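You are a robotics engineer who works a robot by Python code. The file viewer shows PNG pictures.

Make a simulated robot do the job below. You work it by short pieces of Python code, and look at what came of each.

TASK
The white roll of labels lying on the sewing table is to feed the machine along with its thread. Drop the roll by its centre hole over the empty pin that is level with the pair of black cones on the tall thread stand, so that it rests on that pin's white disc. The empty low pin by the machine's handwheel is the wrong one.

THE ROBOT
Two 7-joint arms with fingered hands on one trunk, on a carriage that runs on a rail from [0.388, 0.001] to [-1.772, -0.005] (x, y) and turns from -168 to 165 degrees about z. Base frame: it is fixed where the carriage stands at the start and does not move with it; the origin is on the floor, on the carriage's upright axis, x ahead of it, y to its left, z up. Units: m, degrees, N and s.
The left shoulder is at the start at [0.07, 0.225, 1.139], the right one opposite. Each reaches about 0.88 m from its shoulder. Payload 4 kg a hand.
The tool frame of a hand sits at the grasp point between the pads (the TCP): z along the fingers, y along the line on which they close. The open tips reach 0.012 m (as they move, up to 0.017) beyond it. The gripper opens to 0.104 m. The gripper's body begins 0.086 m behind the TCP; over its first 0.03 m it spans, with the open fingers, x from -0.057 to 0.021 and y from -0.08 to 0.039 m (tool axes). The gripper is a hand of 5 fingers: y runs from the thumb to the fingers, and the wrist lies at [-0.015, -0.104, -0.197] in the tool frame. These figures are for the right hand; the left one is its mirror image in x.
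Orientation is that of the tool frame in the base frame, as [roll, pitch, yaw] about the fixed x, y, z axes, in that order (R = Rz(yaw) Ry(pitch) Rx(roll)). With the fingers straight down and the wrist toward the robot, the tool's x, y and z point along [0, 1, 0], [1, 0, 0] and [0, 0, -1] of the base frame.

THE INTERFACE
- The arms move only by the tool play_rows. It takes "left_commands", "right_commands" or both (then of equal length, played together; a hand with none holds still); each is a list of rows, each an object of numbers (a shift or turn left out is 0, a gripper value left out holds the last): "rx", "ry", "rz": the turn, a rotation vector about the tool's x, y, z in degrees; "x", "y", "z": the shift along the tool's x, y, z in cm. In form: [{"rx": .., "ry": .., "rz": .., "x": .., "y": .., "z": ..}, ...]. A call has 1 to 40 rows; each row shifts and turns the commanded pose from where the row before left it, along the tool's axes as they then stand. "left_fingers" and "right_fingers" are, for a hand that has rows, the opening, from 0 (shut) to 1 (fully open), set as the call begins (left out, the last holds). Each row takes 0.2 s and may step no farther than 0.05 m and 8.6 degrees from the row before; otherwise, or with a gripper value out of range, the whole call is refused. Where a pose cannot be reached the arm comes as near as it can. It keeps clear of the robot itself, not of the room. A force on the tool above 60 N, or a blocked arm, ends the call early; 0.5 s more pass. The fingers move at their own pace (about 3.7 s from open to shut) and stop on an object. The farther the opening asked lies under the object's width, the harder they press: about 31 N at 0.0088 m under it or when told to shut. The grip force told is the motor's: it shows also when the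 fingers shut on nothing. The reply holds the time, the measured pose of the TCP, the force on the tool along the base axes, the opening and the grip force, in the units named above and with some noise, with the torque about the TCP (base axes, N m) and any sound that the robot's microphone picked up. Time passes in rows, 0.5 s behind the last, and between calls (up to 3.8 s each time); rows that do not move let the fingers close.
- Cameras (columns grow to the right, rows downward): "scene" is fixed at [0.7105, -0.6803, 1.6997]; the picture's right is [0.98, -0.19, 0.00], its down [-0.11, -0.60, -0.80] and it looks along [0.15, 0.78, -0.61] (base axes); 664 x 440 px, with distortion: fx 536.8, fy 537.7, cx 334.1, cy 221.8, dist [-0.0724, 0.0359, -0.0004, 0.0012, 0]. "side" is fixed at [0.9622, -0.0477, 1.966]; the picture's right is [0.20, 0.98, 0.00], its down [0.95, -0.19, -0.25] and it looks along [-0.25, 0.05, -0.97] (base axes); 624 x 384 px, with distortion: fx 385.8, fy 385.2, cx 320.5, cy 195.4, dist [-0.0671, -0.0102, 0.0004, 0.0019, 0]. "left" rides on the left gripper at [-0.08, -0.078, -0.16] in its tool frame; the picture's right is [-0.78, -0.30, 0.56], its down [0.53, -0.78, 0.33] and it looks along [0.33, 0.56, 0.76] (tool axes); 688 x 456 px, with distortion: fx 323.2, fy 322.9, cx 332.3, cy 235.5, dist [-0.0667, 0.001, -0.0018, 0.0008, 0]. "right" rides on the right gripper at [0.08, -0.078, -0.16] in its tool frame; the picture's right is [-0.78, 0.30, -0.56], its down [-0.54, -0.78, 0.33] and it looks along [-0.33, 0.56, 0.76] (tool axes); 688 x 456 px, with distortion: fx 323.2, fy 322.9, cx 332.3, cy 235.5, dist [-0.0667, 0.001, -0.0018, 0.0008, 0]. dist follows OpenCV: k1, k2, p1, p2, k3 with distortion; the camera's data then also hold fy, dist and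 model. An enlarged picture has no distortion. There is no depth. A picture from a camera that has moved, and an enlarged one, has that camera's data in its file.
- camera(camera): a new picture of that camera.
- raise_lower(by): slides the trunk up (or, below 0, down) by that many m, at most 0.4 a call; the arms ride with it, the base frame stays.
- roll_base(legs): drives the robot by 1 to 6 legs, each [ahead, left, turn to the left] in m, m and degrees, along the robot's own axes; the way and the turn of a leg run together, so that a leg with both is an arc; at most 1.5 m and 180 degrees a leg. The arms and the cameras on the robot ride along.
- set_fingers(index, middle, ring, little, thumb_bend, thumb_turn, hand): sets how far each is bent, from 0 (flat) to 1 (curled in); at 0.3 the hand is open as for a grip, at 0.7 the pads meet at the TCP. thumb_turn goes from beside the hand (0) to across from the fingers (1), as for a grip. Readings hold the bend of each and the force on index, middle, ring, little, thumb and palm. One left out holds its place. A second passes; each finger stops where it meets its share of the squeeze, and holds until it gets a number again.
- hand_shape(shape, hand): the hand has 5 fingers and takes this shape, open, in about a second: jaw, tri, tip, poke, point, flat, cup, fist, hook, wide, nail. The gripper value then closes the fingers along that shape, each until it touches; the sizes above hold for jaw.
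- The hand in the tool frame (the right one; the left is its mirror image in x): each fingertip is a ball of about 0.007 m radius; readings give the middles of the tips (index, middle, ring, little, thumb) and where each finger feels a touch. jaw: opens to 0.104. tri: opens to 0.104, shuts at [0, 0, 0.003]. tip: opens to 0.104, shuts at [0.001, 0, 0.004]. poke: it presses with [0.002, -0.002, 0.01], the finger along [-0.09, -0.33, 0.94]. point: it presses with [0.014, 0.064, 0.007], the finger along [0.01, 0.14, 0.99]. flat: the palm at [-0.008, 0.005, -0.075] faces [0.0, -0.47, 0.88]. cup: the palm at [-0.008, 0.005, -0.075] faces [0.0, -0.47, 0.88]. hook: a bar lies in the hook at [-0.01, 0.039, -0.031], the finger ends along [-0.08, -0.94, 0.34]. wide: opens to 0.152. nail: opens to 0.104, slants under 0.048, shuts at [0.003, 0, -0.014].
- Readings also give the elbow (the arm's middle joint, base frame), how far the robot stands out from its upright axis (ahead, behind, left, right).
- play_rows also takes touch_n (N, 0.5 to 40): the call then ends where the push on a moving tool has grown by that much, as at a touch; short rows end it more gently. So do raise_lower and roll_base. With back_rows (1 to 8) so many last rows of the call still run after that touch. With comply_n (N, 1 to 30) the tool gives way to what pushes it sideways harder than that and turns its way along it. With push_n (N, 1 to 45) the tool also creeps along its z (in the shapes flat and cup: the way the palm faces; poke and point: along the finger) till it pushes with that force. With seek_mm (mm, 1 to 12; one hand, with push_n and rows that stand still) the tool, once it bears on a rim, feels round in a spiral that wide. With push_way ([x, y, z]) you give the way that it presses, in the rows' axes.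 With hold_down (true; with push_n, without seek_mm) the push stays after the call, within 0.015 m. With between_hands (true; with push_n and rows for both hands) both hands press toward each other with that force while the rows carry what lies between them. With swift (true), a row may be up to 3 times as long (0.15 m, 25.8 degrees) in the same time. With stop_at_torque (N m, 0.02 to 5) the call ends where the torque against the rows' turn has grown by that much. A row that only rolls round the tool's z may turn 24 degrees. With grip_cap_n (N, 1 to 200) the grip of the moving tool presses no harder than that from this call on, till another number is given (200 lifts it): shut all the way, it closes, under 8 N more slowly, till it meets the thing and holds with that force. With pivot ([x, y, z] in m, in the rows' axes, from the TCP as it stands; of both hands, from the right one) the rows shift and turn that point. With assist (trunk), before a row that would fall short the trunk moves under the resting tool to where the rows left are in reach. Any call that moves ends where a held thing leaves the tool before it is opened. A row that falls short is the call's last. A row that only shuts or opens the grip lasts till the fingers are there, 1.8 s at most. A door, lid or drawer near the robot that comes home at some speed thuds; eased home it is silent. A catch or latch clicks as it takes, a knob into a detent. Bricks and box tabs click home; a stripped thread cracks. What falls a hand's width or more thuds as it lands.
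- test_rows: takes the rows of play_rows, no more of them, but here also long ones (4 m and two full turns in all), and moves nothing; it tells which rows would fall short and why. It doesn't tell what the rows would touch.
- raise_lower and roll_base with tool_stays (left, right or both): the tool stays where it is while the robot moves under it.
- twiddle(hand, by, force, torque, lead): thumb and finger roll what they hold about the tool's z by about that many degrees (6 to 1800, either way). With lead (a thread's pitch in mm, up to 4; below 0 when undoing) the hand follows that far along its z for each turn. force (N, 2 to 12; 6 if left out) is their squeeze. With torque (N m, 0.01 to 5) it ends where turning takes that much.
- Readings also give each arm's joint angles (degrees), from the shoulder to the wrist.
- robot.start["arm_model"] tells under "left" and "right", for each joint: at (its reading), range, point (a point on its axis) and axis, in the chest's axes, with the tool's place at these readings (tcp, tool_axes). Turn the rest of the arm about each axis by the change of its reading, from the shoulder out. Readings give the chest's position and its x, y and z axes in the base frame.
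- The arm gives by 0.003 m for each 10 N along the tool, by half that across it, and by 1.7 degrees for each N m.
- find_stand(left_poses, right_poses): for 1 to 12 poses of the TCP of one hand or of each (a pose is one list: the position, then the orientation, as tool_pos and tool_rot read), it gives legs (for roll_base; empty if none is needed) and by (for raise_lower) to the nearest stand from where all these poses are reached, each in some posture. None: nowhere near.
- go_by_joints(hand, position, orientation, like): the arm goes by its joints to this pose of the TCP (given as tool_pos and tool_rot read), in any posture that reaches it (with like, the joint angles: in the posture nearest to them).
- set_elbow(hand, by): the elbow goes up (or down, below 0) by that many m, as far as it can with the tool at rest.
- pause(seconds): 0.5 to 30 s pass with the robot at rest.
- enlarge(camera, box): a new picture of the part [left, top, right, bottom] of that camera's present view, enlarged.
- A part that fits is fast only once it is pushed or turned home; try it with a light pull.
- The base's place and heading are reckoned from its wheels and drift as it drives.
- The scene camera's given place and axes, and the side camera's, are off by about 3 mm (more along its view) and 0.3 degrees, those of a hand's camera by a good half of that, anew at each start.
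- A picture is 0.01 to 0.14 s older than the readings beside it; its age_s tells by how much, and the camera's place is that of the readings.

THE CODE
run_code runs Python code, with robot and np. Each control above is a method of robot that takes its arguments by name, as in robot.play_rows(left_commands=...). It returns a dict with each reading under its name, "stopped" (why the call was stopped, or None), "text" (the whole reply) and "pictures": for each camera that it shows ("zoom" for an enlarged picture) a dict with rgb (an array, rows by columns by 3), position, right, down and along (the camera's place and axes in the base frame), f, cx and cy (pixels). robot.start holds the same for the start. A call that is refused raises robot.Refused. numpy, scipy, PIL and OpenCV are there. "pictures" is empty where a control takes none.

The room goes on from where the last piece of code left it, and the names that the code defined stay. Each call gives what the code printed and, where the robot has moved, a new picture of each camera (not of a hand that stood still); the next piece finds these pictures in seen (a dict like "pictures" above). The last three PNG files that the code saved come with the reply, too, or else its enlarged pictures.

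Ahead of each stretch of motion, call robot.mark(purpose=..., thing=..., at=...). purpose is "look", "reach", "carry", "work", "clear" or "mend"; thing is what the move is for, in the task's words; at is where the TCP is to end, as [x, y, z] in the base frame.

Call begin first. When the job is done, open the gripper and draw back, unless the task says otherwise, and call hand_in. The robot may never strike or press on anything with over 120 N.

Request:
begin()

```text
The code runs in /workdir/runs/start0.
time: 0.0
left_tool_pos: [0.5698, 0.257, 1.3401]
left_tool_rot: [-179.9, 0.0, 90.0]
left_ft_force: [0.2, 0.7, 0.5]
left_wrist_torque: [0.02, 0.01, 0.04]
left_grip_width: 0.1037
left_gripper_force: 0.0
left_shape: jaw
left_bend: [0.3, 0.3, 0.3, 0.3, 0.3, 0.97]
left_finger forces: [0.0, 0.0, 0.0, 0.0, 0.1, 0.1]
left_fingertips: [[-0.0058, 0.057, 0.0028], [0.0113, 0.0598, 0.0041], [0.0284, 0.0601, 0.0], [0.0428, 0.0574, -0.0187], [-0.0001, -0.0591, 0.0019]]
left_joint angles: [115.0, 32.9, -51.9, 70.1, 68.0, -115.2, 28.8]
left_elbow: [0.3325, 0.3968, 1.273]
right_tool_pos: [0.4279, -0.2554, 1.3171]
right_tool_rot: [-179.9, 0.0, 89.9]
right_ft_force: [-0.3, -0.4, 0.4]
right_wrist_torque: [-0.03, 0.01, 0.02]
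right_grip_width: 0.1038
right_gripper_force: 0.0
right_shape: jaw
right_bend: [0.3, 0.3, 0.3, 0.3, 0.3, 0.97]
right_finger forces: [0.1, 0.0, 0.1, 0.0, 0.1, 0.0]
right_fingertips: [[0.0064, 0.0582, 0.0023], [-0.0114, 0.0593, 0.0039], [-0.0278, 0.0583, -0.0004], [-0.043, 0.0571, -0.0186], [0.0001, -0.06, 0.0023]]
right_joint angles: [127.4, 51.3, -64.7, 100.0, -85.0, 115.2, -130.1]
right_elbow: [0.2445, -0.4773, 1.2816]
trunk travel left (down, up): [-0.634, 0.306]
robot x, y, heading: [0.0032, 0.0003, 0.3]
stands out: [0.646, 1.992, 0.476, 0.556]
chest position: [-0.0014, 0.0002, 1.1389]
chest axes: [[1.0, 0.0, 0.0], [0.0, 1.0, 0.0], [0.0, 0.0, 1.0]]
at 0 s; pictures: scene, right, left, side
```

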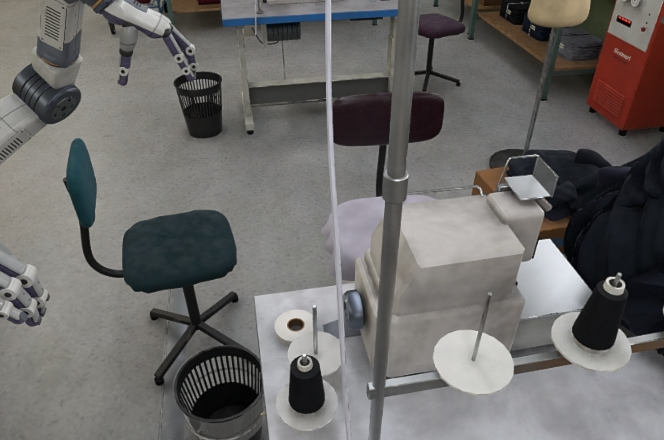

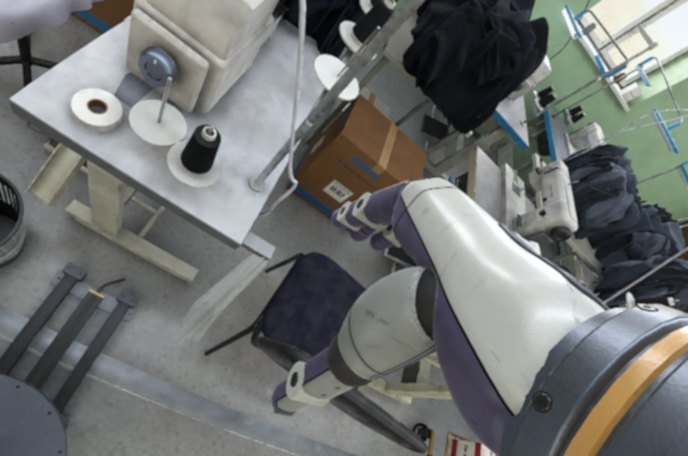

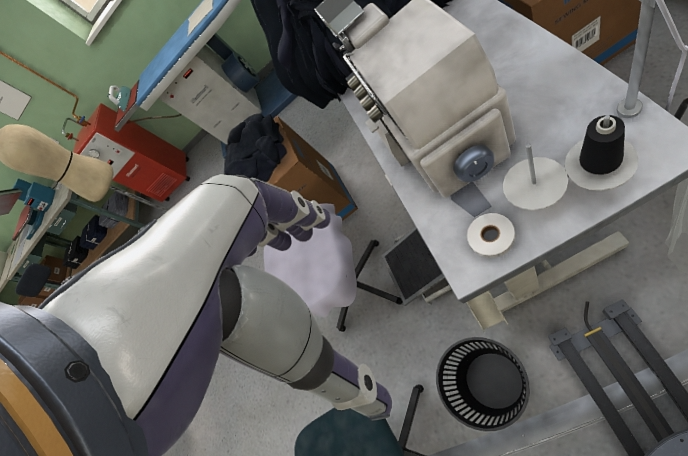

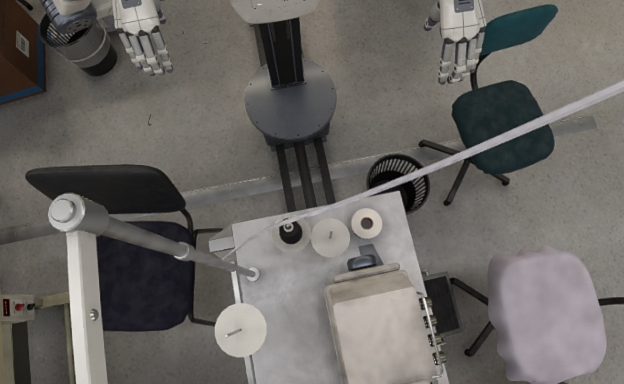

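```python
from PIL import Image
import cv2, json
S=robot.start
print(S.keys())
for k,p in S['pictures'].items():
    print(k,{a:(b if a!='rgb' else b.shape) for a,b in p.items()})
print(json.dumps(S['arm_model'],default=str))
Z={}
def zoom(cam,box,name):
    r=robot.enlarge(camera=cam,box=box)
    p=r['pictures']['zoom']; Z[name]=p
    Image.fromarray(p['rgb']).save(name+'.png')
    print(name,{a:(b if a!='rgb' else b.shape) for a,b in p.items()})
    return p
zoom('scene',[260,290,360,370],'sc_roll')
zoom('scene',[420,275,540,405],'sc_pin')
zoom('side',[200,290,290,370],'si_pin')
```

```text
dict_keys(['stopped', 'text', 'time', 'left_tool_pos', 'left_tool_rot', 'left_ft_force', 'left_wrist_torque', 'left_grip_width', 'left_gripper_force', 'left_shape', 'left_bend', 'left_finger forces', 'left_fingertips', 'left_joint angles', 'left_elbow', 'right_tool_pos', 'right_tool_rot', 'right_ft_force', 'right_wrist_torque', 'right_grip_width', 'right_gripper_force', 'right_shape', 'right_bend', 'right_finger forces', 'right_fingertips', 'right_joint angles', 'right_elbow', 'trunk travel left (down, up)', 'robot x, y, heading', 'stands out', 'chest position', 'chest axes', 'pictures', 'arm_model'])
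scene {'position': array([ 0.7105, -0.6803,  1.6997]), 'right': array([ 0.9823, -0.1872,  0.    ]), 'down': array([-0.1134, -0.5953, -0.7955]), 'along': array([ 0.1489,  0.7814, -0.606 ]), 'f': 536.8, 'cx': 334.1, 'cy': 221.8, 'fy': 537.7, 'dist': array([-0.0724,  0.0359, -0.0004,  0.0012,  0.    ]), 'model': 'radial', 'age_s': 0.106, 'rgb': (440, 664, 3)}
right {'position': array([ 0.3491, -0.1753,  1.4751]), 'right': array([ 0.2971, -0.7757,  0.5568]), 'down': array([-0.7771, -0.5353, -0.3312]), 'along': array([ 0.555 , -0.3343, -0.7617]), 'f': 323.2, 'cx': 332.3, 'cy': 235.5, 'fy': 322.9, 'dist': array([-0.0667,  0.001 , -0.0018,  0.0008,  0.    ]), 'model': 'radial', 'age_s': 0.024, 'rgb': (456, 688, 3)}
left {'position': array([0.4938, 0.1751, 1.5006]), 'right': array([-0.2955, -0.7761, -0.557 ]), 'down': array([-0.7768,  0.5347, -0.3329]), 'along': array([ 0.5562,  0.3343, -0.7609]), 'f': 323.2, 'cx': 332.3, 'cy': 235.5, 'fy': 322.9, 'dist': array([-0.0667,  0.001 , -0.0018,  0.0008,  0.    ]), 'model': 'radial', 'age_s': 0.019, 'rgb': (456, 688, 3)}
side {'position': array([ 0.9622, -0.0477,  1.966 ]), 'right': array([0.1985, 0.9801, 0.    ]), 'down': array([ 0.9484, -0.1921, -0.2524]), 'along': array([-0.2473,  0.0501, -0.9676]), 'f': 385.8, 'cx': 320.5, 'cy': 195.4, 'fy': 385.2, 'dist': array([-0.0671, -0.0102,  0.0004,  0.0019,  0.    ]), 'model': 'radial', 'age_s': 0.099, 'rgb': (384, 624, 3)}
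{"left": {"at": [115.01, 32.94, -51.88, 70.13, 68.02, -115.17, 28.83], "range": [[-66.0, 170.0], [-23.0, 147.0], [-147.0, 147.0], [2.0, 144.0], [-164.0, 164.0], [-115.0, 115.0], [-172.0, 172.0]], "point": [[0.07, 0.155, 0.0], [0.07, 0.225, 0.0], [0.1475, 0.2805, 0.0362], [0.3311, 0.3966, 0.1355], [0.3832, 0.3667, 0.2208], [0.4653, 0.2718, 0.3985], [0.4984, 0.2718, 0.3546]], "axis": [[0.0, -1.0, 0.0], [-0.4229, 0.0, 0.9062], [-0.7606, -0.5437, -0.3549], [0.6368, -0.5181, -0.571], [-0.3775, 0.4362, -0.8168], [-0.3851, -0.8762, -0.2899], [-0.6016, 0.0001, 0.7988]], "slides": [false, false, false, false, false, false, false], "tcp": [0.5697, 0.2568, 0.2012], "tool_axes": [[-0.0001, 1.0, -0.0002], [1.0, 0.0001, -0.0002], [-0.0002, -0.0002, -1.0]]}, "right": {"at": [127.38, 51.27, -64.67, 100.05, -84.95, 115.16, -130.05], "range": [[-66.0, 170.0], [-23.0, 147.0], [-147.0, 147.0], [2.0, 144.0], [-164.0, 164.0], [-115.0, 115.0], [-172.0, 172.0]], "point": [[0.07, -0.155, 0.0], [0.07, -0.225, 0.0], [0.1207, -0.3046, 0.0387], [0.245, -0.4789, 0.1445], [0.2772, -0.4214, 0.2253], [0.3228, -0.2706, 0.3755], [0.3559, -0.2706, 0.3316]], "axis": [[0.0, -1.0, 0.0], [0.6072, 0.0, -0.7946], [0.4971, -0.7801, 0.3798], [-0.814, -0.2677, 0.5155], [0.2091, 0.6929, 0.6901], [-0.6114, 0.6434, -0.4607], [0.6018, 0.0, -0.7986]], "slides": [false, false, false, false, false, false, false], "tcp": [0.4272, -0.2556, 0.1782], "tool_axes": [[-0.0001, 1.0, -0.0001], [1.0, 0.0001, 0.0], [0.0, -0.0001, -1.0]]}}
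sc_roll {'position': array([ 0.7105, -0.6803,  1.6997]), 'right': array([ 0.9823, -0.1872,  0.    ]), 'down': array([-0.1134, -0.5953, -0.7955]), 'along': array([ 0.1489,  0.7814, -0.606 ]), 'f': 2925.3, 'cx': 464.5, 'cy': -371.8, 'age_s': 0.106, 'rgb': (441, 664, 3)}
sc_pin {'position': array([ 0.7105, -0.6803,  1.6997]), 'right': array([ 0.9823, -0.1872,  0.    ]), 'down': array([-0.1134, -0.5953, -0.7955]), 'along': array([ 0.1489,  0.7814, -0.606 ]), 'f': 1781.5, 'cx': -158.0, 'cy': -176.8, 'age_s': 0.106, 'rgb': (441, 664, 3)}
si_pin {'position': array([ 0.9622, -0.0477,  1.966 ]), 'right': array([0.1985, 0.9801, 0.    ]), 'down': array([ 0.9484, -0.1921, -0.2524]), 'along': array([-0.2473,  0.0501, -0.9676]), 'f': 1759.9, 'cx': 663.9, 'cy': -434.4, 'age_s': 0.099, 'rgb': (382, 624, 3)}
at 0 s; pictures: sc_roll.png, sc_pin.png, si_pin.png
```

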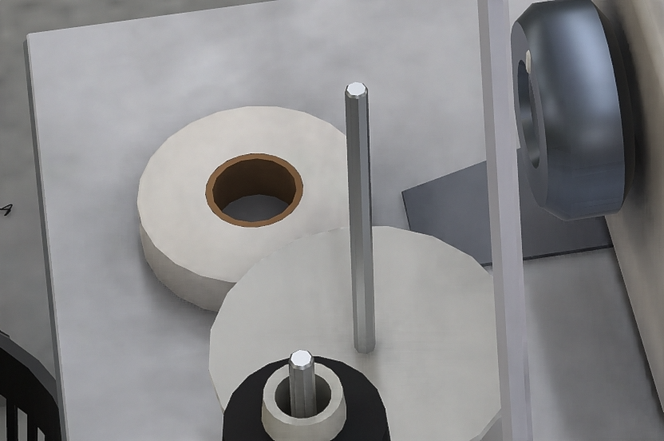

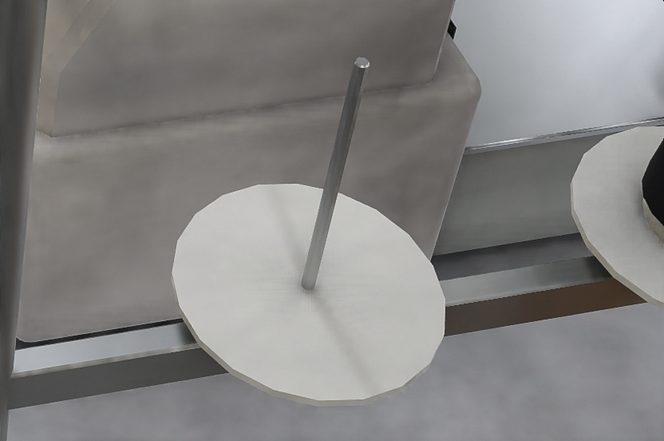

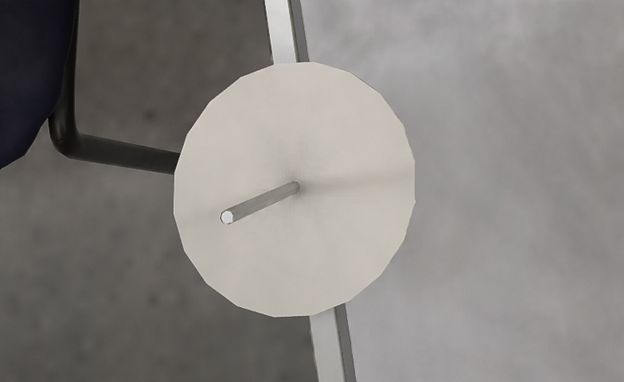

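```python
zoom('side',[320,195,420,260],'si_roll')
zoom('left',[445,195,545,270],'l_roll')
zoom('right',[55,70,160,145],'r_roll')
```

```text
si_roll {'position': array([ 0.9622, -0.0477,  1.966 ]), 'right': array([0.1985, 0.9801, 0.    ]), 'down': array([ 0.9484, -0.1921, -0.2524]), 'along': array([-0.2473,  0.0501, -0.9676]), 'f': 2249.7, 'cx': 22.0, 'cy': 2.6, 'age_s': 0.099, 'rgb': (382, 624, 3)}
l_roll {'position': array([0.4938, 0.1751, 1.5006]), 'right': array([-0.2955, -0.7761, -0.557 ]), 'down': array([-0.7768,  0.5347, -0.3329]), 'along': array([ 0.5562,  0.3343, -0.7609]), 'f': 1889.7, 'cx': -629.1, 'cy': 242.5, 'age_s': 0.019, 'rgb': (452, 688, 3)}
r_roll {'position': array([ 0.3491, -0.1753,  1.4751]), 'right': array([ 0.2971, -0.7757,  0.5568]), 'down': array([-0.7771, -0.5353, -0.3312]), 'along': array([ 0.555 , -0.3343, -0.7617]), 'f': 1701.6, 'cx': 1600.4, 'cy': 940.2, 'age_s': 0.024, 'rgb': (452, 688, 3)}
at 0 s; pictures: si_roll.png, l_roll.png, r_roll.png
```

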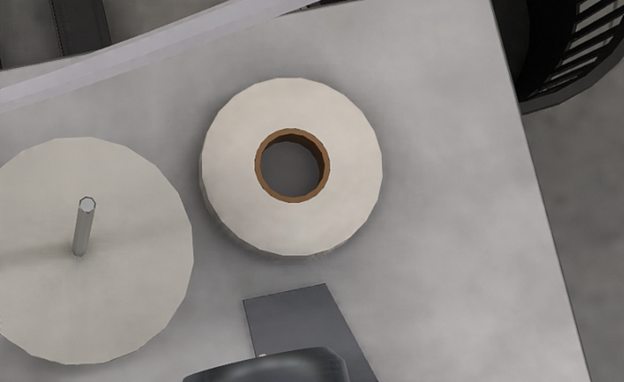

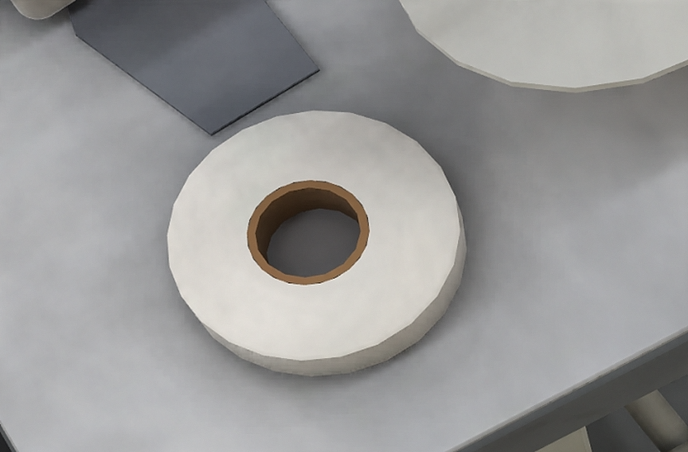

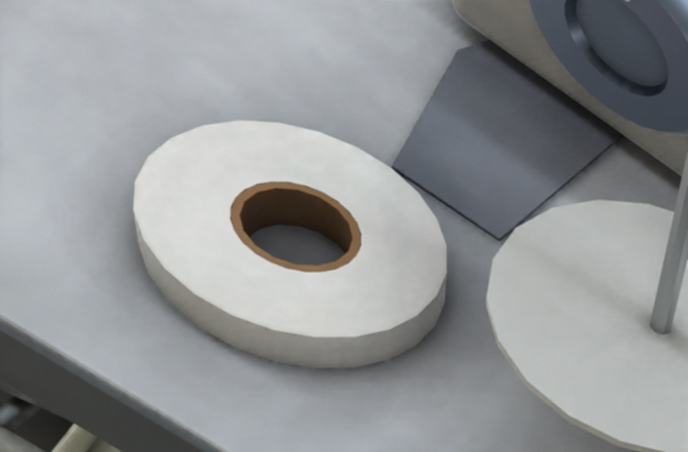

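```python
zoom('right',[240,0,440,135],'r_pin')
zoom('scene',[250,0,664,440],'sc_all')
zoom('side',[0,150,420,384],'si_all')
```

```text
r_pin {'position': array([ 0.3491, -0.1753,  1.4751]), 'right': array([ 0.2971, -0.7757,  0.5568]), 'down': array([-0.7771, -0.5353, -0.3312]), 'along': array([ 0.555 , -0.3343, -0.7617]), 'f': 1009.6, 'cx': 319.2, 'cy': 767.8, 'age_s': 0.024, 'rgb': (452, 688, 3)}
sc_all {'position': array([ 0.7105, -0.6803,  1.6997]), 'right': array([ 0.9823, -0.1872,  0.    ]), 'down': array([-0.1134, -0.5953, -0.7955]), 'along': array([ 0.1489,  0.7814, -0.606 ]), 'f': 523.1, 'cx': 326.7, 'cy': 221.8, 'age_s': 0.106, 'rgb': (441, 664, 3)}
si_all {'position': array([ 0.9622, -0.0477,  1.966 ]), 'right': array([0.1985, 0.9801, 0.    ]), 'down': array([ 0.9484, -0.1921, -0.2524]), 'along': array([-0.2473,  0.0501, -0.9676]), 'f': 528.7, 'cx': 484.9, 'cy': 81.9, 'age_s': 0.099, 'rgb': (382, 624, 3)}
at 0 s; pictures: r_pin.png, sc_all.png, si_all.png
```

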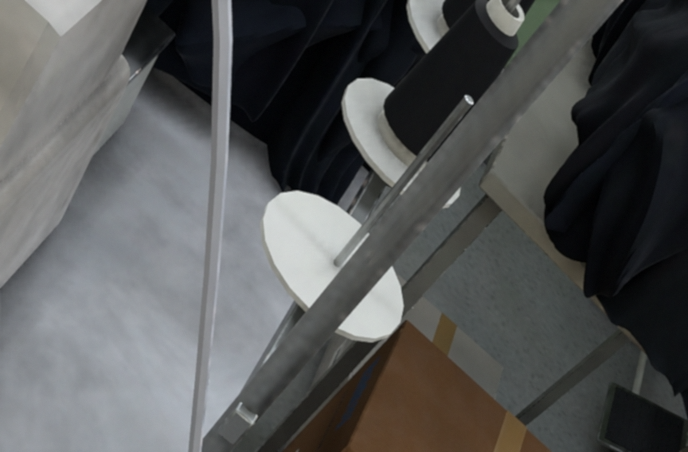

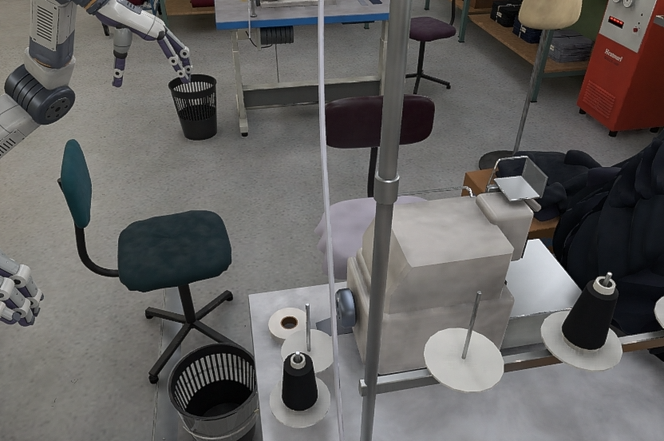

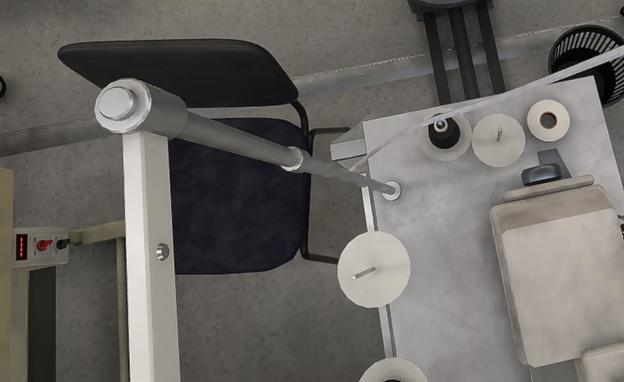

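```python
P0=S['pictures']
def ray(p,uv):
    u,v=uv
    if 'dist' in p and p.get('dist') is not None:
        K=np.array([[p['f'],0,p['cx']],[0,p.get('fy',p['f']),p['cy']],[0,0,1.]])
        x,y=cv2.undistortPoints(np.array([[[u,v]]],float),K,np.array(p['dist'],float))[0,0]
    else:
        x,y=(u-p['cx'])/p['f'],(v-p['cy'])/p['f']
    d=x*np.array(p['right'])+y*np.array(p['down'])+np.array(p['along'])
    return np.array(p['position']),d/np.linalg.norm(d)
def proj(p,X):
    X=np.atleast_2d(X)-np.array(p['position'])
    x=X@p['right'];y=X@p['down'];z=X@p['along']
    x=x/z;y=y/z
    if 'dist' in p and p.get('dist') is not None:
        k1,k2,p1,p2,k3=p['dist'];r2=x*x+y*y;c=1+k1*r2+k2*r2*r2+k3*r2**3
        x,y=x*c+2*p1*x*y+p2*(r2+2*x*x),y*c+p1*(r2+2*y*y)+2*p2*x*y
    return np.c_[p['f']*x+p['cx'],p.get('fy',p['f'])*y+p['cy']]
def tri(obs,pr=True):
    A=np.zeros((3,3));b=np.zeros(3);rs=[]
    for p,uv in obs:
        o,d=ray(p,uv);M=np.eye(3)-np.outer(d,d);A+=M;b+=M@o;rs.append((o,M))
    X=np.linalg.solve(A,b)
    if pr: print(X.round(4),[round(float(np.linalg.norm(M@(X-o))),4) for o,M in rs])
    return X
def onz(p,uv,z):
    o,d=ray(p,uv);return o+d*(z-o[2])/d[2]
print('roll top')
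roll=tri([(Z['sc_roll'],(254.5,190)),(Z['si_roll'],(292,165)),(Z['l_roll'],(308.5,232.5)),(Z['r_roll'],(296,226.5))])
print('pin top')
pint=tri([(Z['sc_pin'],(362,62)),(Z['si_pin'],(227,217)),(Z['r_pin'],(469,99))])
pinb=tri([(Z['sc_pin'],(308,287)),(Z['si_pin'],(296,186.5)),(Z['r_pin'],(337,263))])
print('low pin')
lpt=tri([(Z['sc_roll'],(357,89)),(Z['si_roll'],(87,205))])
lpb=tri([(Z['sc_roll'],(365,348)),(Z['si_roll'],(79.5,250)),(Z['r_roll'],(661,328))])
for n,pts in [('si_roll',[(201,168),(383,168),(292,77),(292,256),(260,165),(324,165)]),('l_roll',[(167,240),(459,225),(320,111),(310,360)]),('sc_roll',[(138,200),(255,106)])]:
    print(n,[round(float(np.linalg.norm((onz(Z[n],q,roll[2])-roll))),4) for q in pts])
print('table plate corners')
tri([(Z['si_roll'],(243,299)),(Z['l_roll'],(319,70)),(Z['r_roll'],(500,238))])
tri([(Z['si_roll'],(324,284)),(Z['l_roll'],(212,134)),(Z['r_roll'],(393,166)),(Z['sc_roll'],(402,192))])
print('table corner')
tri([(P0['scene'],(255,296)),(P0['side'],(400,192)),(P0['left'],(461,300)),(P0['right'],(10,99))])
print('pole base')
tri([(P0['side'],(253,274)),(P0['left'],(630,108)),(P0['right'],(257,184))])
print('pole collar')
tri([(P0['side'],(185,252)),(P0['scene'],(395,187))])
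print('cone low top')
tri([(P0['side'],(288,227)),(P0['scene'],(305,356)),(P0['left'],(607,117)),(P0['right'],(211,129))])
```

```text
roll top
[0.7774 0.1384 0.7884] [0.0015, 0.0023, 0.0008, 0.0036]
pin top
[ 1.001  -0.2335  1.2071] [0.0003, 0.0031, 0.003]
[ 1.0012 -0.2335  1.072 ] [0.0008, 0.0024, 0.003]
low pin
[0.8051 0.0138 0.969 ] [0.0002, 0.0002]
[0.8049 0.0163 0.8298] [0.001, 0.0023, 0.003]
si_roll [0.0507, 0.0459, 0.0478, 0.0487, 0.0193, 0.0147]
l_roll [0.049, 0.0474, 0.0486, 0.0475]
sc_roll [0.0465, 0.0457]
table plate corners
[0.8388 0.0997 0.771 ] [0.0029, 0.0009, 0.0027]
[0.8401 0.144  0.7682] [0.0027, 0.0009, 0.0036, 0.0013]
table corner
[0.6926 0.2691 0.763 ] [0.0022, 0.002, 0.0044, 0.003]
pole base
[ 0.8593 -0.2342  0.7751] [0.0026, 0.0008, 0.0033]
pole collar
[ 0.8604 -0.2348  1.3903] [0.0005, 0.0005]
cone low top
[ 0.7713 -0.0945  0.9628] [0.003, 0.0014, 0.0032, 0.0056]
at 0 s; pictures: none, as the robot has not moved
```

```python
for k in ['scene','side','left','right']:
    im=Image.fromarray(P0[k]['rgb']); im=im.resize((im.width*2,im.height*2),Image.LANCZOS); im.save(f'big_{k}.png')
zoom('left',[560,0,688,170],'l_cord')
zoom('right',[220,100,360,270],'r_cord')
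zoom('side',[180,190,330,290],'si_cord')
```

```text
l_cord {'position': array([0.4938, 0.1751, 1.5006]), 'right': array([-0.2955, -0.7761, -0.557 ]), 'down': array([-0.7768,  0.5347, -0.3329]), 'along': array([ 0.5562,  0.3343, -0.7609]), 'f': 704.5, 'cx': -237.7, 'cy': 599.8, 'age_s': 0.019, 'rgb': (452, 688, 3)}
r_cord {'position': array([ 0.3491, -0.1753,  1.4751]), 'right': array([ 0.2971, -0.7757,  0.5568]), 'down': array([-0.7771, -0.5353, -0.3312]), 'along': array([ 0.555 , -0.3343, -0.7617]), 'f': 844.6, 'cx': 457.1, 'cy': 360.8, 'age_s': 0.024, 'rgb': (452, 688, 3)}
si_cord {'position': array([ 0.9622, -0.0477,  1.966 ]), 'right': array([0.1985, 0.9801, 0.    ]), 'down': array([ 0.9484, -0.1921, -0.2524]), 'along': array([-0.2473,  0.0501, -0.9676]), 'f': 1450.4, 'cx': 562.4, 'cy': 20.6, 'age_s': 0.099, 'rgb': (382, 624, 3)}
at 0 s; pictures: l_cord.png, r_cord.png, si_cord.png
```

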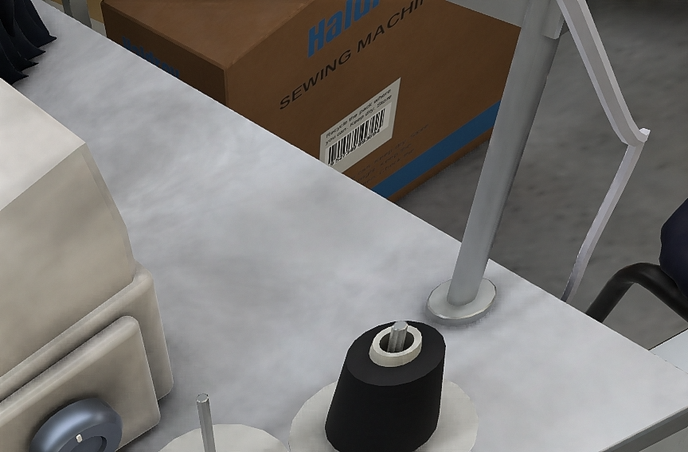

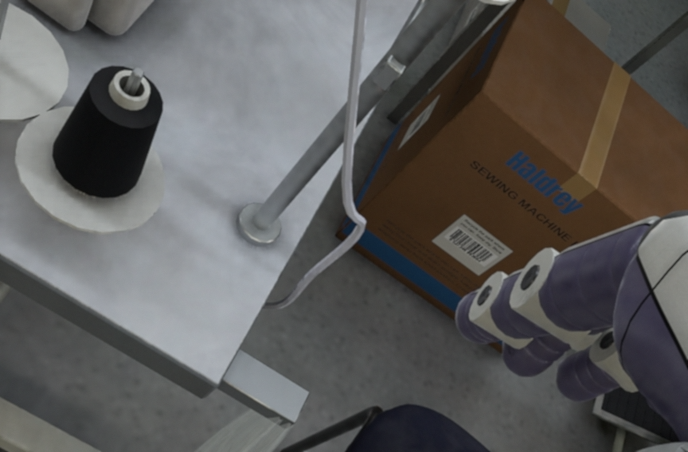

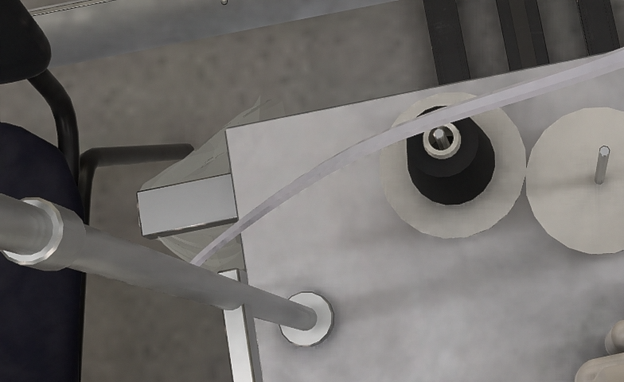

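View /workdir/runs/start0/big_side.png

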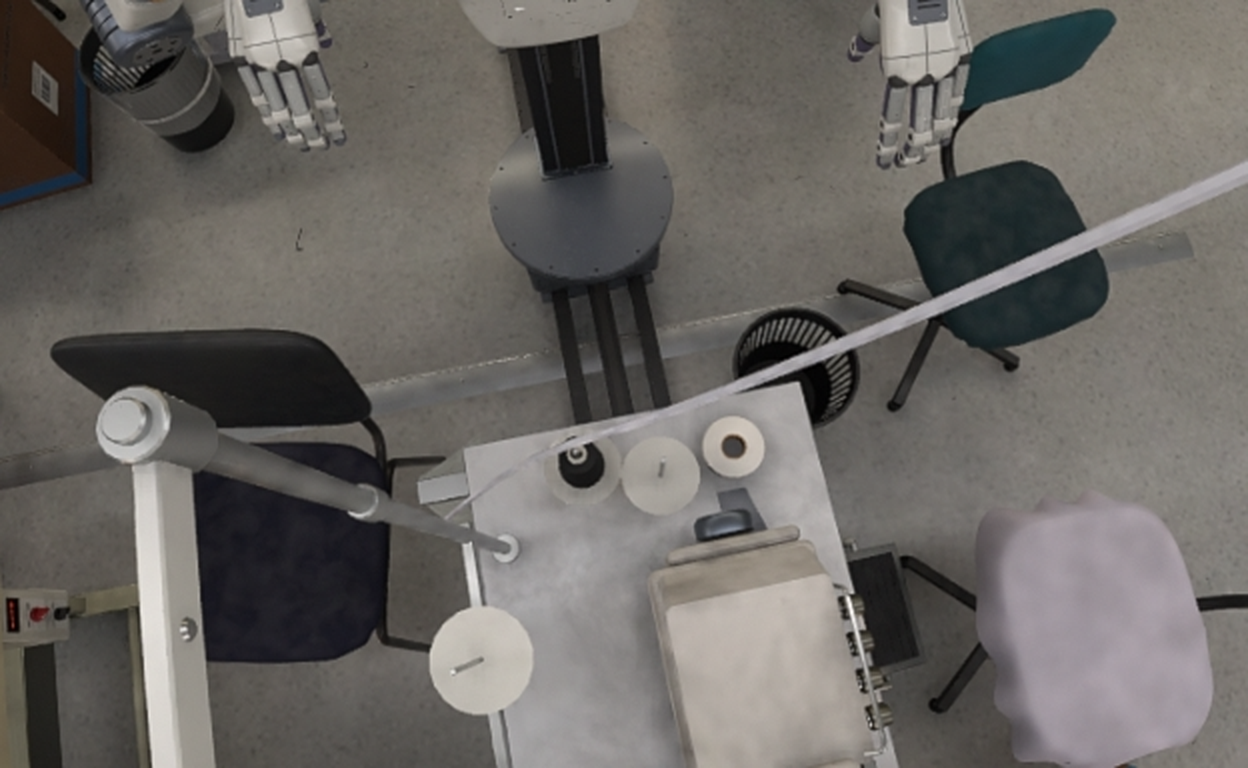

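View /workdir/runs/start0/big_scene.png

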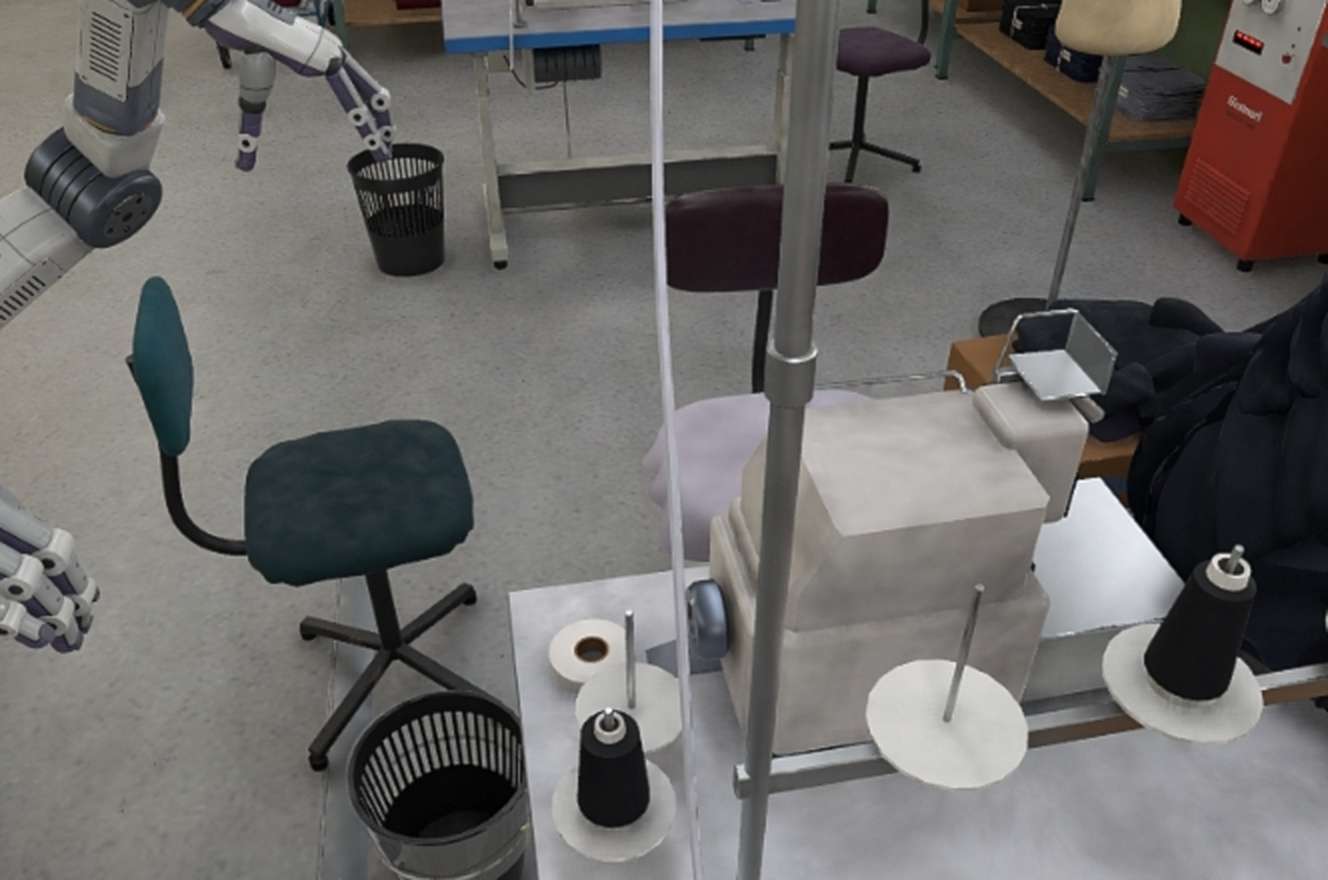

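View /workdir/runs/start0/big_left.png

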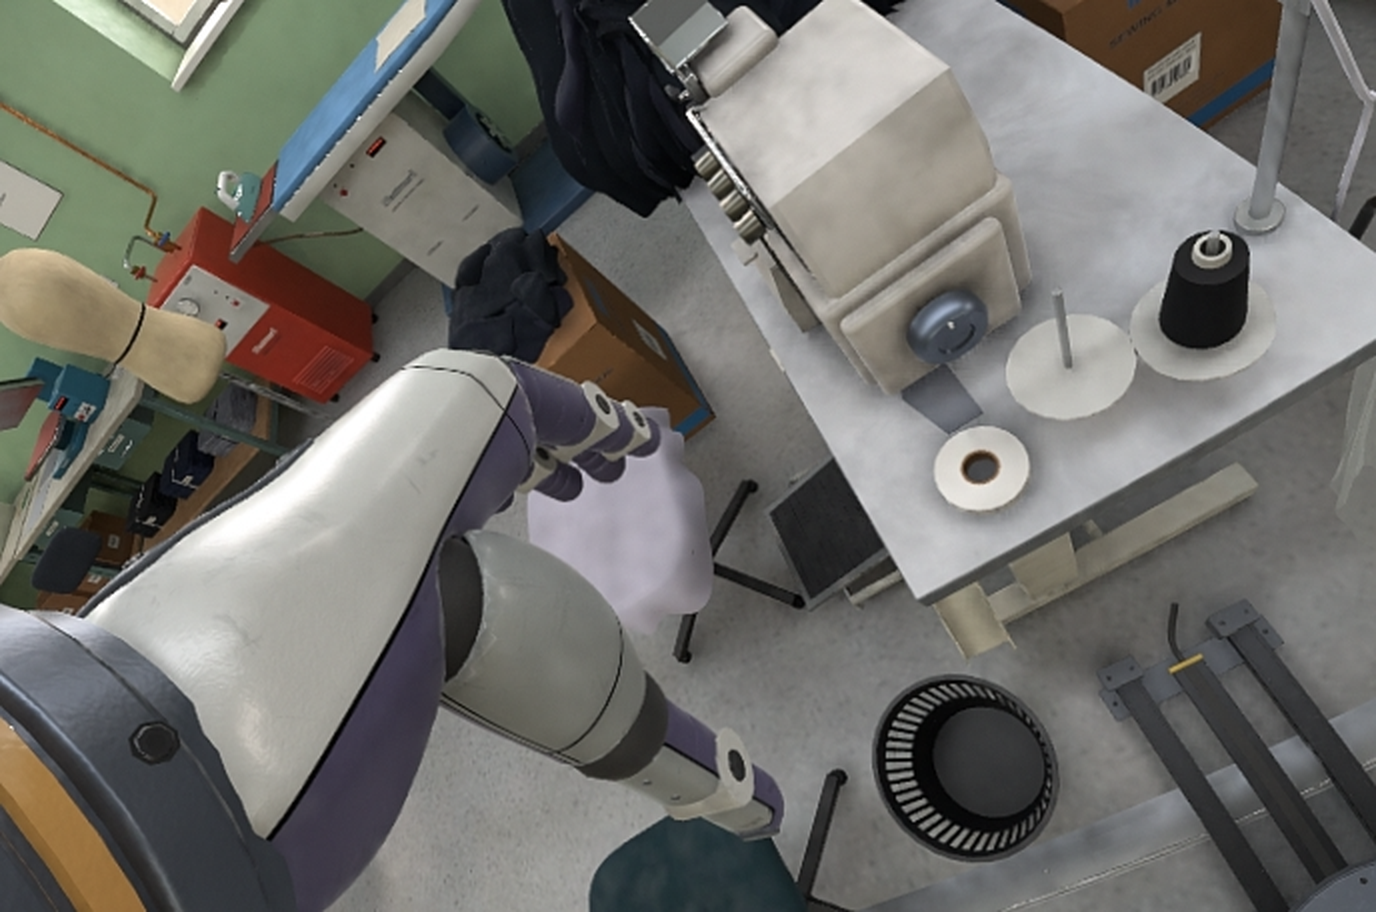

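View /workdir/runs/start0/big_right.png

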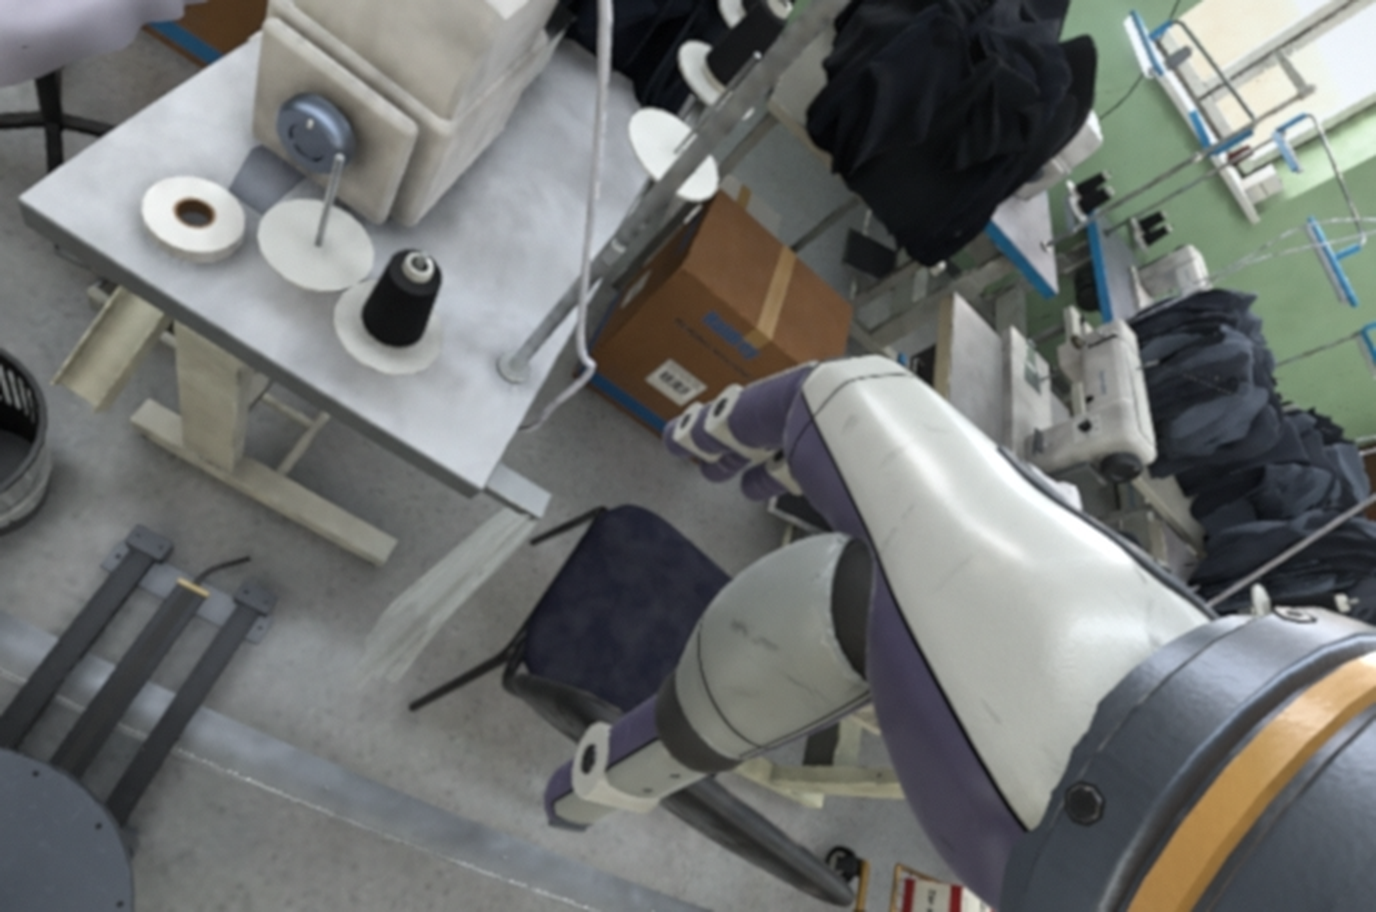

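```python
def h(pts): return [((x-0.5)/2,(y-0.5)/2) for x,y in pts]
c_side=h([(447,519),(480,493),(520,466),(560,447),(620,427),(680,408),(740,386),(850,342),(950,300),(1090,240),(1246,174)])
c_scene=h([(698,878),(690,780),(683,660),(677,540),(671,440),(664,340),(659,240),(657,120),(656,2)])
c_right=h([(590,365),(582,340),(585,280),(594,190),(602,100),(606,40),(604,2)])
def dense(c,n=40):
    c=np.array(c);return np.concatenate([np.linspace(c[i],c[i+1],n,endpoint=False) for i in range(len(c)-1)])
def match(pa,ca,pb,cb):
    out=[]
    rb=[ray(pb,q) for q in dense(cb)]
    for q in ca:
        o,d=ray(pa,q);best=None
        for o2,d2 in rb:
            n=np.cross(d,d2);dist=abs((o2-o)@n)/np.linalg.norm(n)
            if best is None or dist<best[0]:
                t=np.linalg.lstsq(np.c_[d,-d2],o2-o,rcond=None)[0];best=(dist,o+t[0]*d)
        print(np.round(q),round(best[0],4),best[1].round(3));out.append(best[1])
    return np.array(out)
cord=match(P0['scene'],c_scene,P0['side'],c_side)
print();match(P0['right'],c_right,P0['side'],c_side)
print();match(P0['right'],c_right,P0['scene'],c_scene)
print('kink');tri([(Z['l_cord'],(642,136)),(Z['r_cord'],(360,223))])
print('machine top corners')
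def H(x,y): return ((x-0.5)/2,(y-0.5)/2)
tri([(P0['scene'],H(840,537)),(P0['side'],H(667,607)),(P0['left'],H(949,68))])
tri([(P0['scene'],H(1048,497)),(P0['left'],H(852,-3))])
tri([(P0['side'],H(826,574)),(P0['left'],H(768,211))])
print('handwheel')
tri([(P0['left'],H(950,328)),(P0['right'],H(310,124))])
print('pole top')
for z in (1.6,1.65,1.7,1.72,1.75): print(onz(P0['side'],H(125,420),z).round(3))
print('disc radius',[round(float(np.linalg.norm(onz(Z['si_pin'],q,pinb[2])-pinb)),4) for q in [(174,190),(415,190),(295,62),(295,317)]])
print('low disc',[onz(Z['si_roll'],q,lpb[2]).round(3) for q in [(193,250),(80,137),(80,364)]])
print('next cone', onz(P0['scene'],H(1237,548),pint[2]).round(3))
for z in (1.6,1.7,1.8): print(onz(P0['side'],c_side[-1],z).round(3),onz(P0['side'],c_side[-2],z).round(3))
```

```text
[349. 439.] 0.0004 [ 0.813 -0.257  0.962]
[345. 390.] 0.0002 [ 0.813 -0.222  1.035]
[341. 330.] 0.0002 [ 0.816 -0.182  1.12 ]
[338. 270.] 0.0003 [ 0.819 -0.144  1.2  ]
[335. 220.] 0.0001 [ 0.822 -0.106  1.258]
[332. 170.] 0.0002 [ 0.825 -0.061  1.31 ]
[329. 120.] 0.0001 [ 0.831 -0.014  1.362]
[328.  60.] 0.0 [0.838 0.033 1.43 ]
[328.   1.] 0.0002 [0.845 0.073 1.498]

[295. 182.] 0.0001 [ 0.817 -0.288  0.918]
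[291. 170.] 0.0 [ 0.812 -0.261  0.95 ]
[292. 140.] 0.0002 [ 0.811 -0.223  1.024]
[297.  95.] 0.0006 [ 0.814 -0.182  1.111]
[301.  50.] 0.0001 [ 0.815 -0.148  1.179]
[303.  20.] 0.0005 [ 0.818 -0.128  1.216]
[302.   1.] 0.0001 [ 0.819 -0.114  1.235]

[295. 182.] 0.0345 [ 0.79  -0.281  0.951]
[291. 170.] 0.0082 [ 0.809 -0.26   0.954]
[292. 140.] 0.0007 [ 0.814 -0.224  1.021]
[297.  95.] 0.0009 [ 0.816 -0.182  1.109]
[301.  50.] 0.0007 [ 0.819 -0.148  1.177]
[303.  20.] 0.0007 [ 0.82  -0.128  1.215]
[302.   1.] 0.0006 [ 0.822 -0.114  1.234]
kink
[ 0.8228 -0.291   0.9139] [0.0022, 0.0022]
machine top corners
[ 0.9874 -0.0233  1.0701] [0.0028, 0.0027, 0.0037]
[ 1.1819 -0.0215  1.0718] [0.007, 0.007]
[0.9865 0.1657 1.0719] [0.0046, 0.0046]
handwheel
[0.8793 0.0895 0.8972] [0.0009, 0.0009]
pole top
[ 0.831 -0.287  1.6  ]
[ 0.849 -0.255  1.65 ]
[ 0.867 -0.222  1.7  ]
[ 0.874 -0.209  1.72 ]
[ 0.885 -0.189  1.75 ]
disc radius [0.061, 0.0548, 0.0577, 0.0586]
low disc [array([0.816, 0.07 , 0.83 ]), array([0.748, 0.026, 0.83 ]), array([0.861, 0.002, 0.83 ])]
next cone [ 1.19  -0.233  1.207]
[0.812 0.329 1.6  ] [0.834 0.221 1.6  ]
[0.853 0.226 1.7  ] [0.869 0.148 1.7  ]
[0.894 0.123 1.8  ] [0.904 0.074 1.8  ]
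at 0 s; pictures: none, as the robot has not moved
```

```python
from scipy.optimize import least_squares
from scipy.spatial.transform import Rotation as Rot, Slerp
def core_contour(p,near=None):
    im=p['rgb'].astype(float)
    m=((im[...,0]-im[...,2])>0.28*im[...,0]+4)&(im[...,0]>im[...,1]*1.12)
    m=cv2.morphologyEx(m.astype(np.uint8),cv2.MORPH_CLOSE,np.ones((3,3),np.uint8))
    cs,_=cv2.findContours(m,cv2.RETR_EXTERNAL,cv2.CHAIN_APPROX_NONE)
    cs=[c for c in cs if len(c)>40]
    if near is None: c=max(cs,key=cv2.contourArea)
    else: c=min(cs,key=lambda c:np.linalg.norm(c[:,0].mean(0)-near))
    return c[:,0].astype(float)
def circ(pts):
    A=np.c_[2*pts[:,0],2*pts[:,1],np.ones(len(pts))];s=np.linalg.lstsq(A,(pts[:,:2]**2).sum(1),rcond=None)[0]
    return s[:2],np.sqrt(s[2]+s[0]**2+s[1]**2)
ims=[]
for n in ['sc_roll','si_roll','l_roll','r_roll']:
    p=Z[n];c=core_contour(p,proj(p,roll)[0]);pts=np.array([onz(p,q,roll[2]) for q in c]);cc,r=circ(pts);print(n,cc.round(4),round(r,4))
    im=cv2.resize(p['rgb'],None,fx=2,fy=2,interpolation=cv2.INTER_CUBIC)
    a=np.linspace(0,2*np.pi,90)
    for rr,dz,col in [(0.048,0,(255,0,0)),(0.048,-0.02,(0,255,0)),(0.048,-0.025,(0,0,255)),(0.0165,0,(255,0,0)),(0.0165,-0.02,(0,255,0)),(0.0165,-0.025,(0,0,255))]:
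        for u,v in proj(p,np.c_[cc[0]+rr*np.cos(a),cc[1]+rr*np.sin(a),np.full(90,roll[2]+dz)]):
            cv2.circle(im,(int(round(2*u+.5)),int(round(2*v+.5))),1,col,-1)
    u,v=(proj(p,[cc[0],cc[1],roll[2]])[0]*2).astype(int)
    im=cv2.copyMakeBorder(im,400,400,400,400,cv2.BORDER_CONSTANT)
    ims.append(im[v+400-270:v+400+330,u+400-350:u+400+350])
Image.fromarray(np.vstack([np.hstack(ims[:2]),np.hstack(ims[2:])])).save('fit.png')
zoom('scene',[80,0,220,95],'sc_hand')
zoom('side',[400,0,520,95],'si_hand')
```

```text
sc_roll [0.7782 0.1373] 0.0196
si_roll [0.777 0.136] 0.0197
l_roll [0.7789 0.1386] 0.0199
r_roll [0.7766 0.1419] 0.0194
sc_hand {'position': array([ 0.7105, -0.6803,  1.6997]), 'right': array([ 0.9823, -0.1872,  0.    ]), 'down': array([-0.1134, -0.5953, -0.7955]), 'along': array([ 0.1489,  0.7814, -0.606 ]), 'f': 2377.4, 'cx': 1164.1, 'cy': 1005.1, 'age_s': 0.106, 'rgb': (441, 664, 3)}
si_hand {'position': array([ 0.9622, -0.0477,  1.966 ]), 'right': array([0.1985, 0.9801, 0.    ]), 'down': array([ 0.9484, -0.1921, -0.2524]), 'along': array([-0.2473,  0.0501, -0.9676]), 'f': 1436.2, 'cx': -223.0, 'cy': 758.9, 'age_s': 0.099, 'rgb': (382, 624, 3)}
at 0 s; pictures: fit.png, sc_hand.png, si_hand.png
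```

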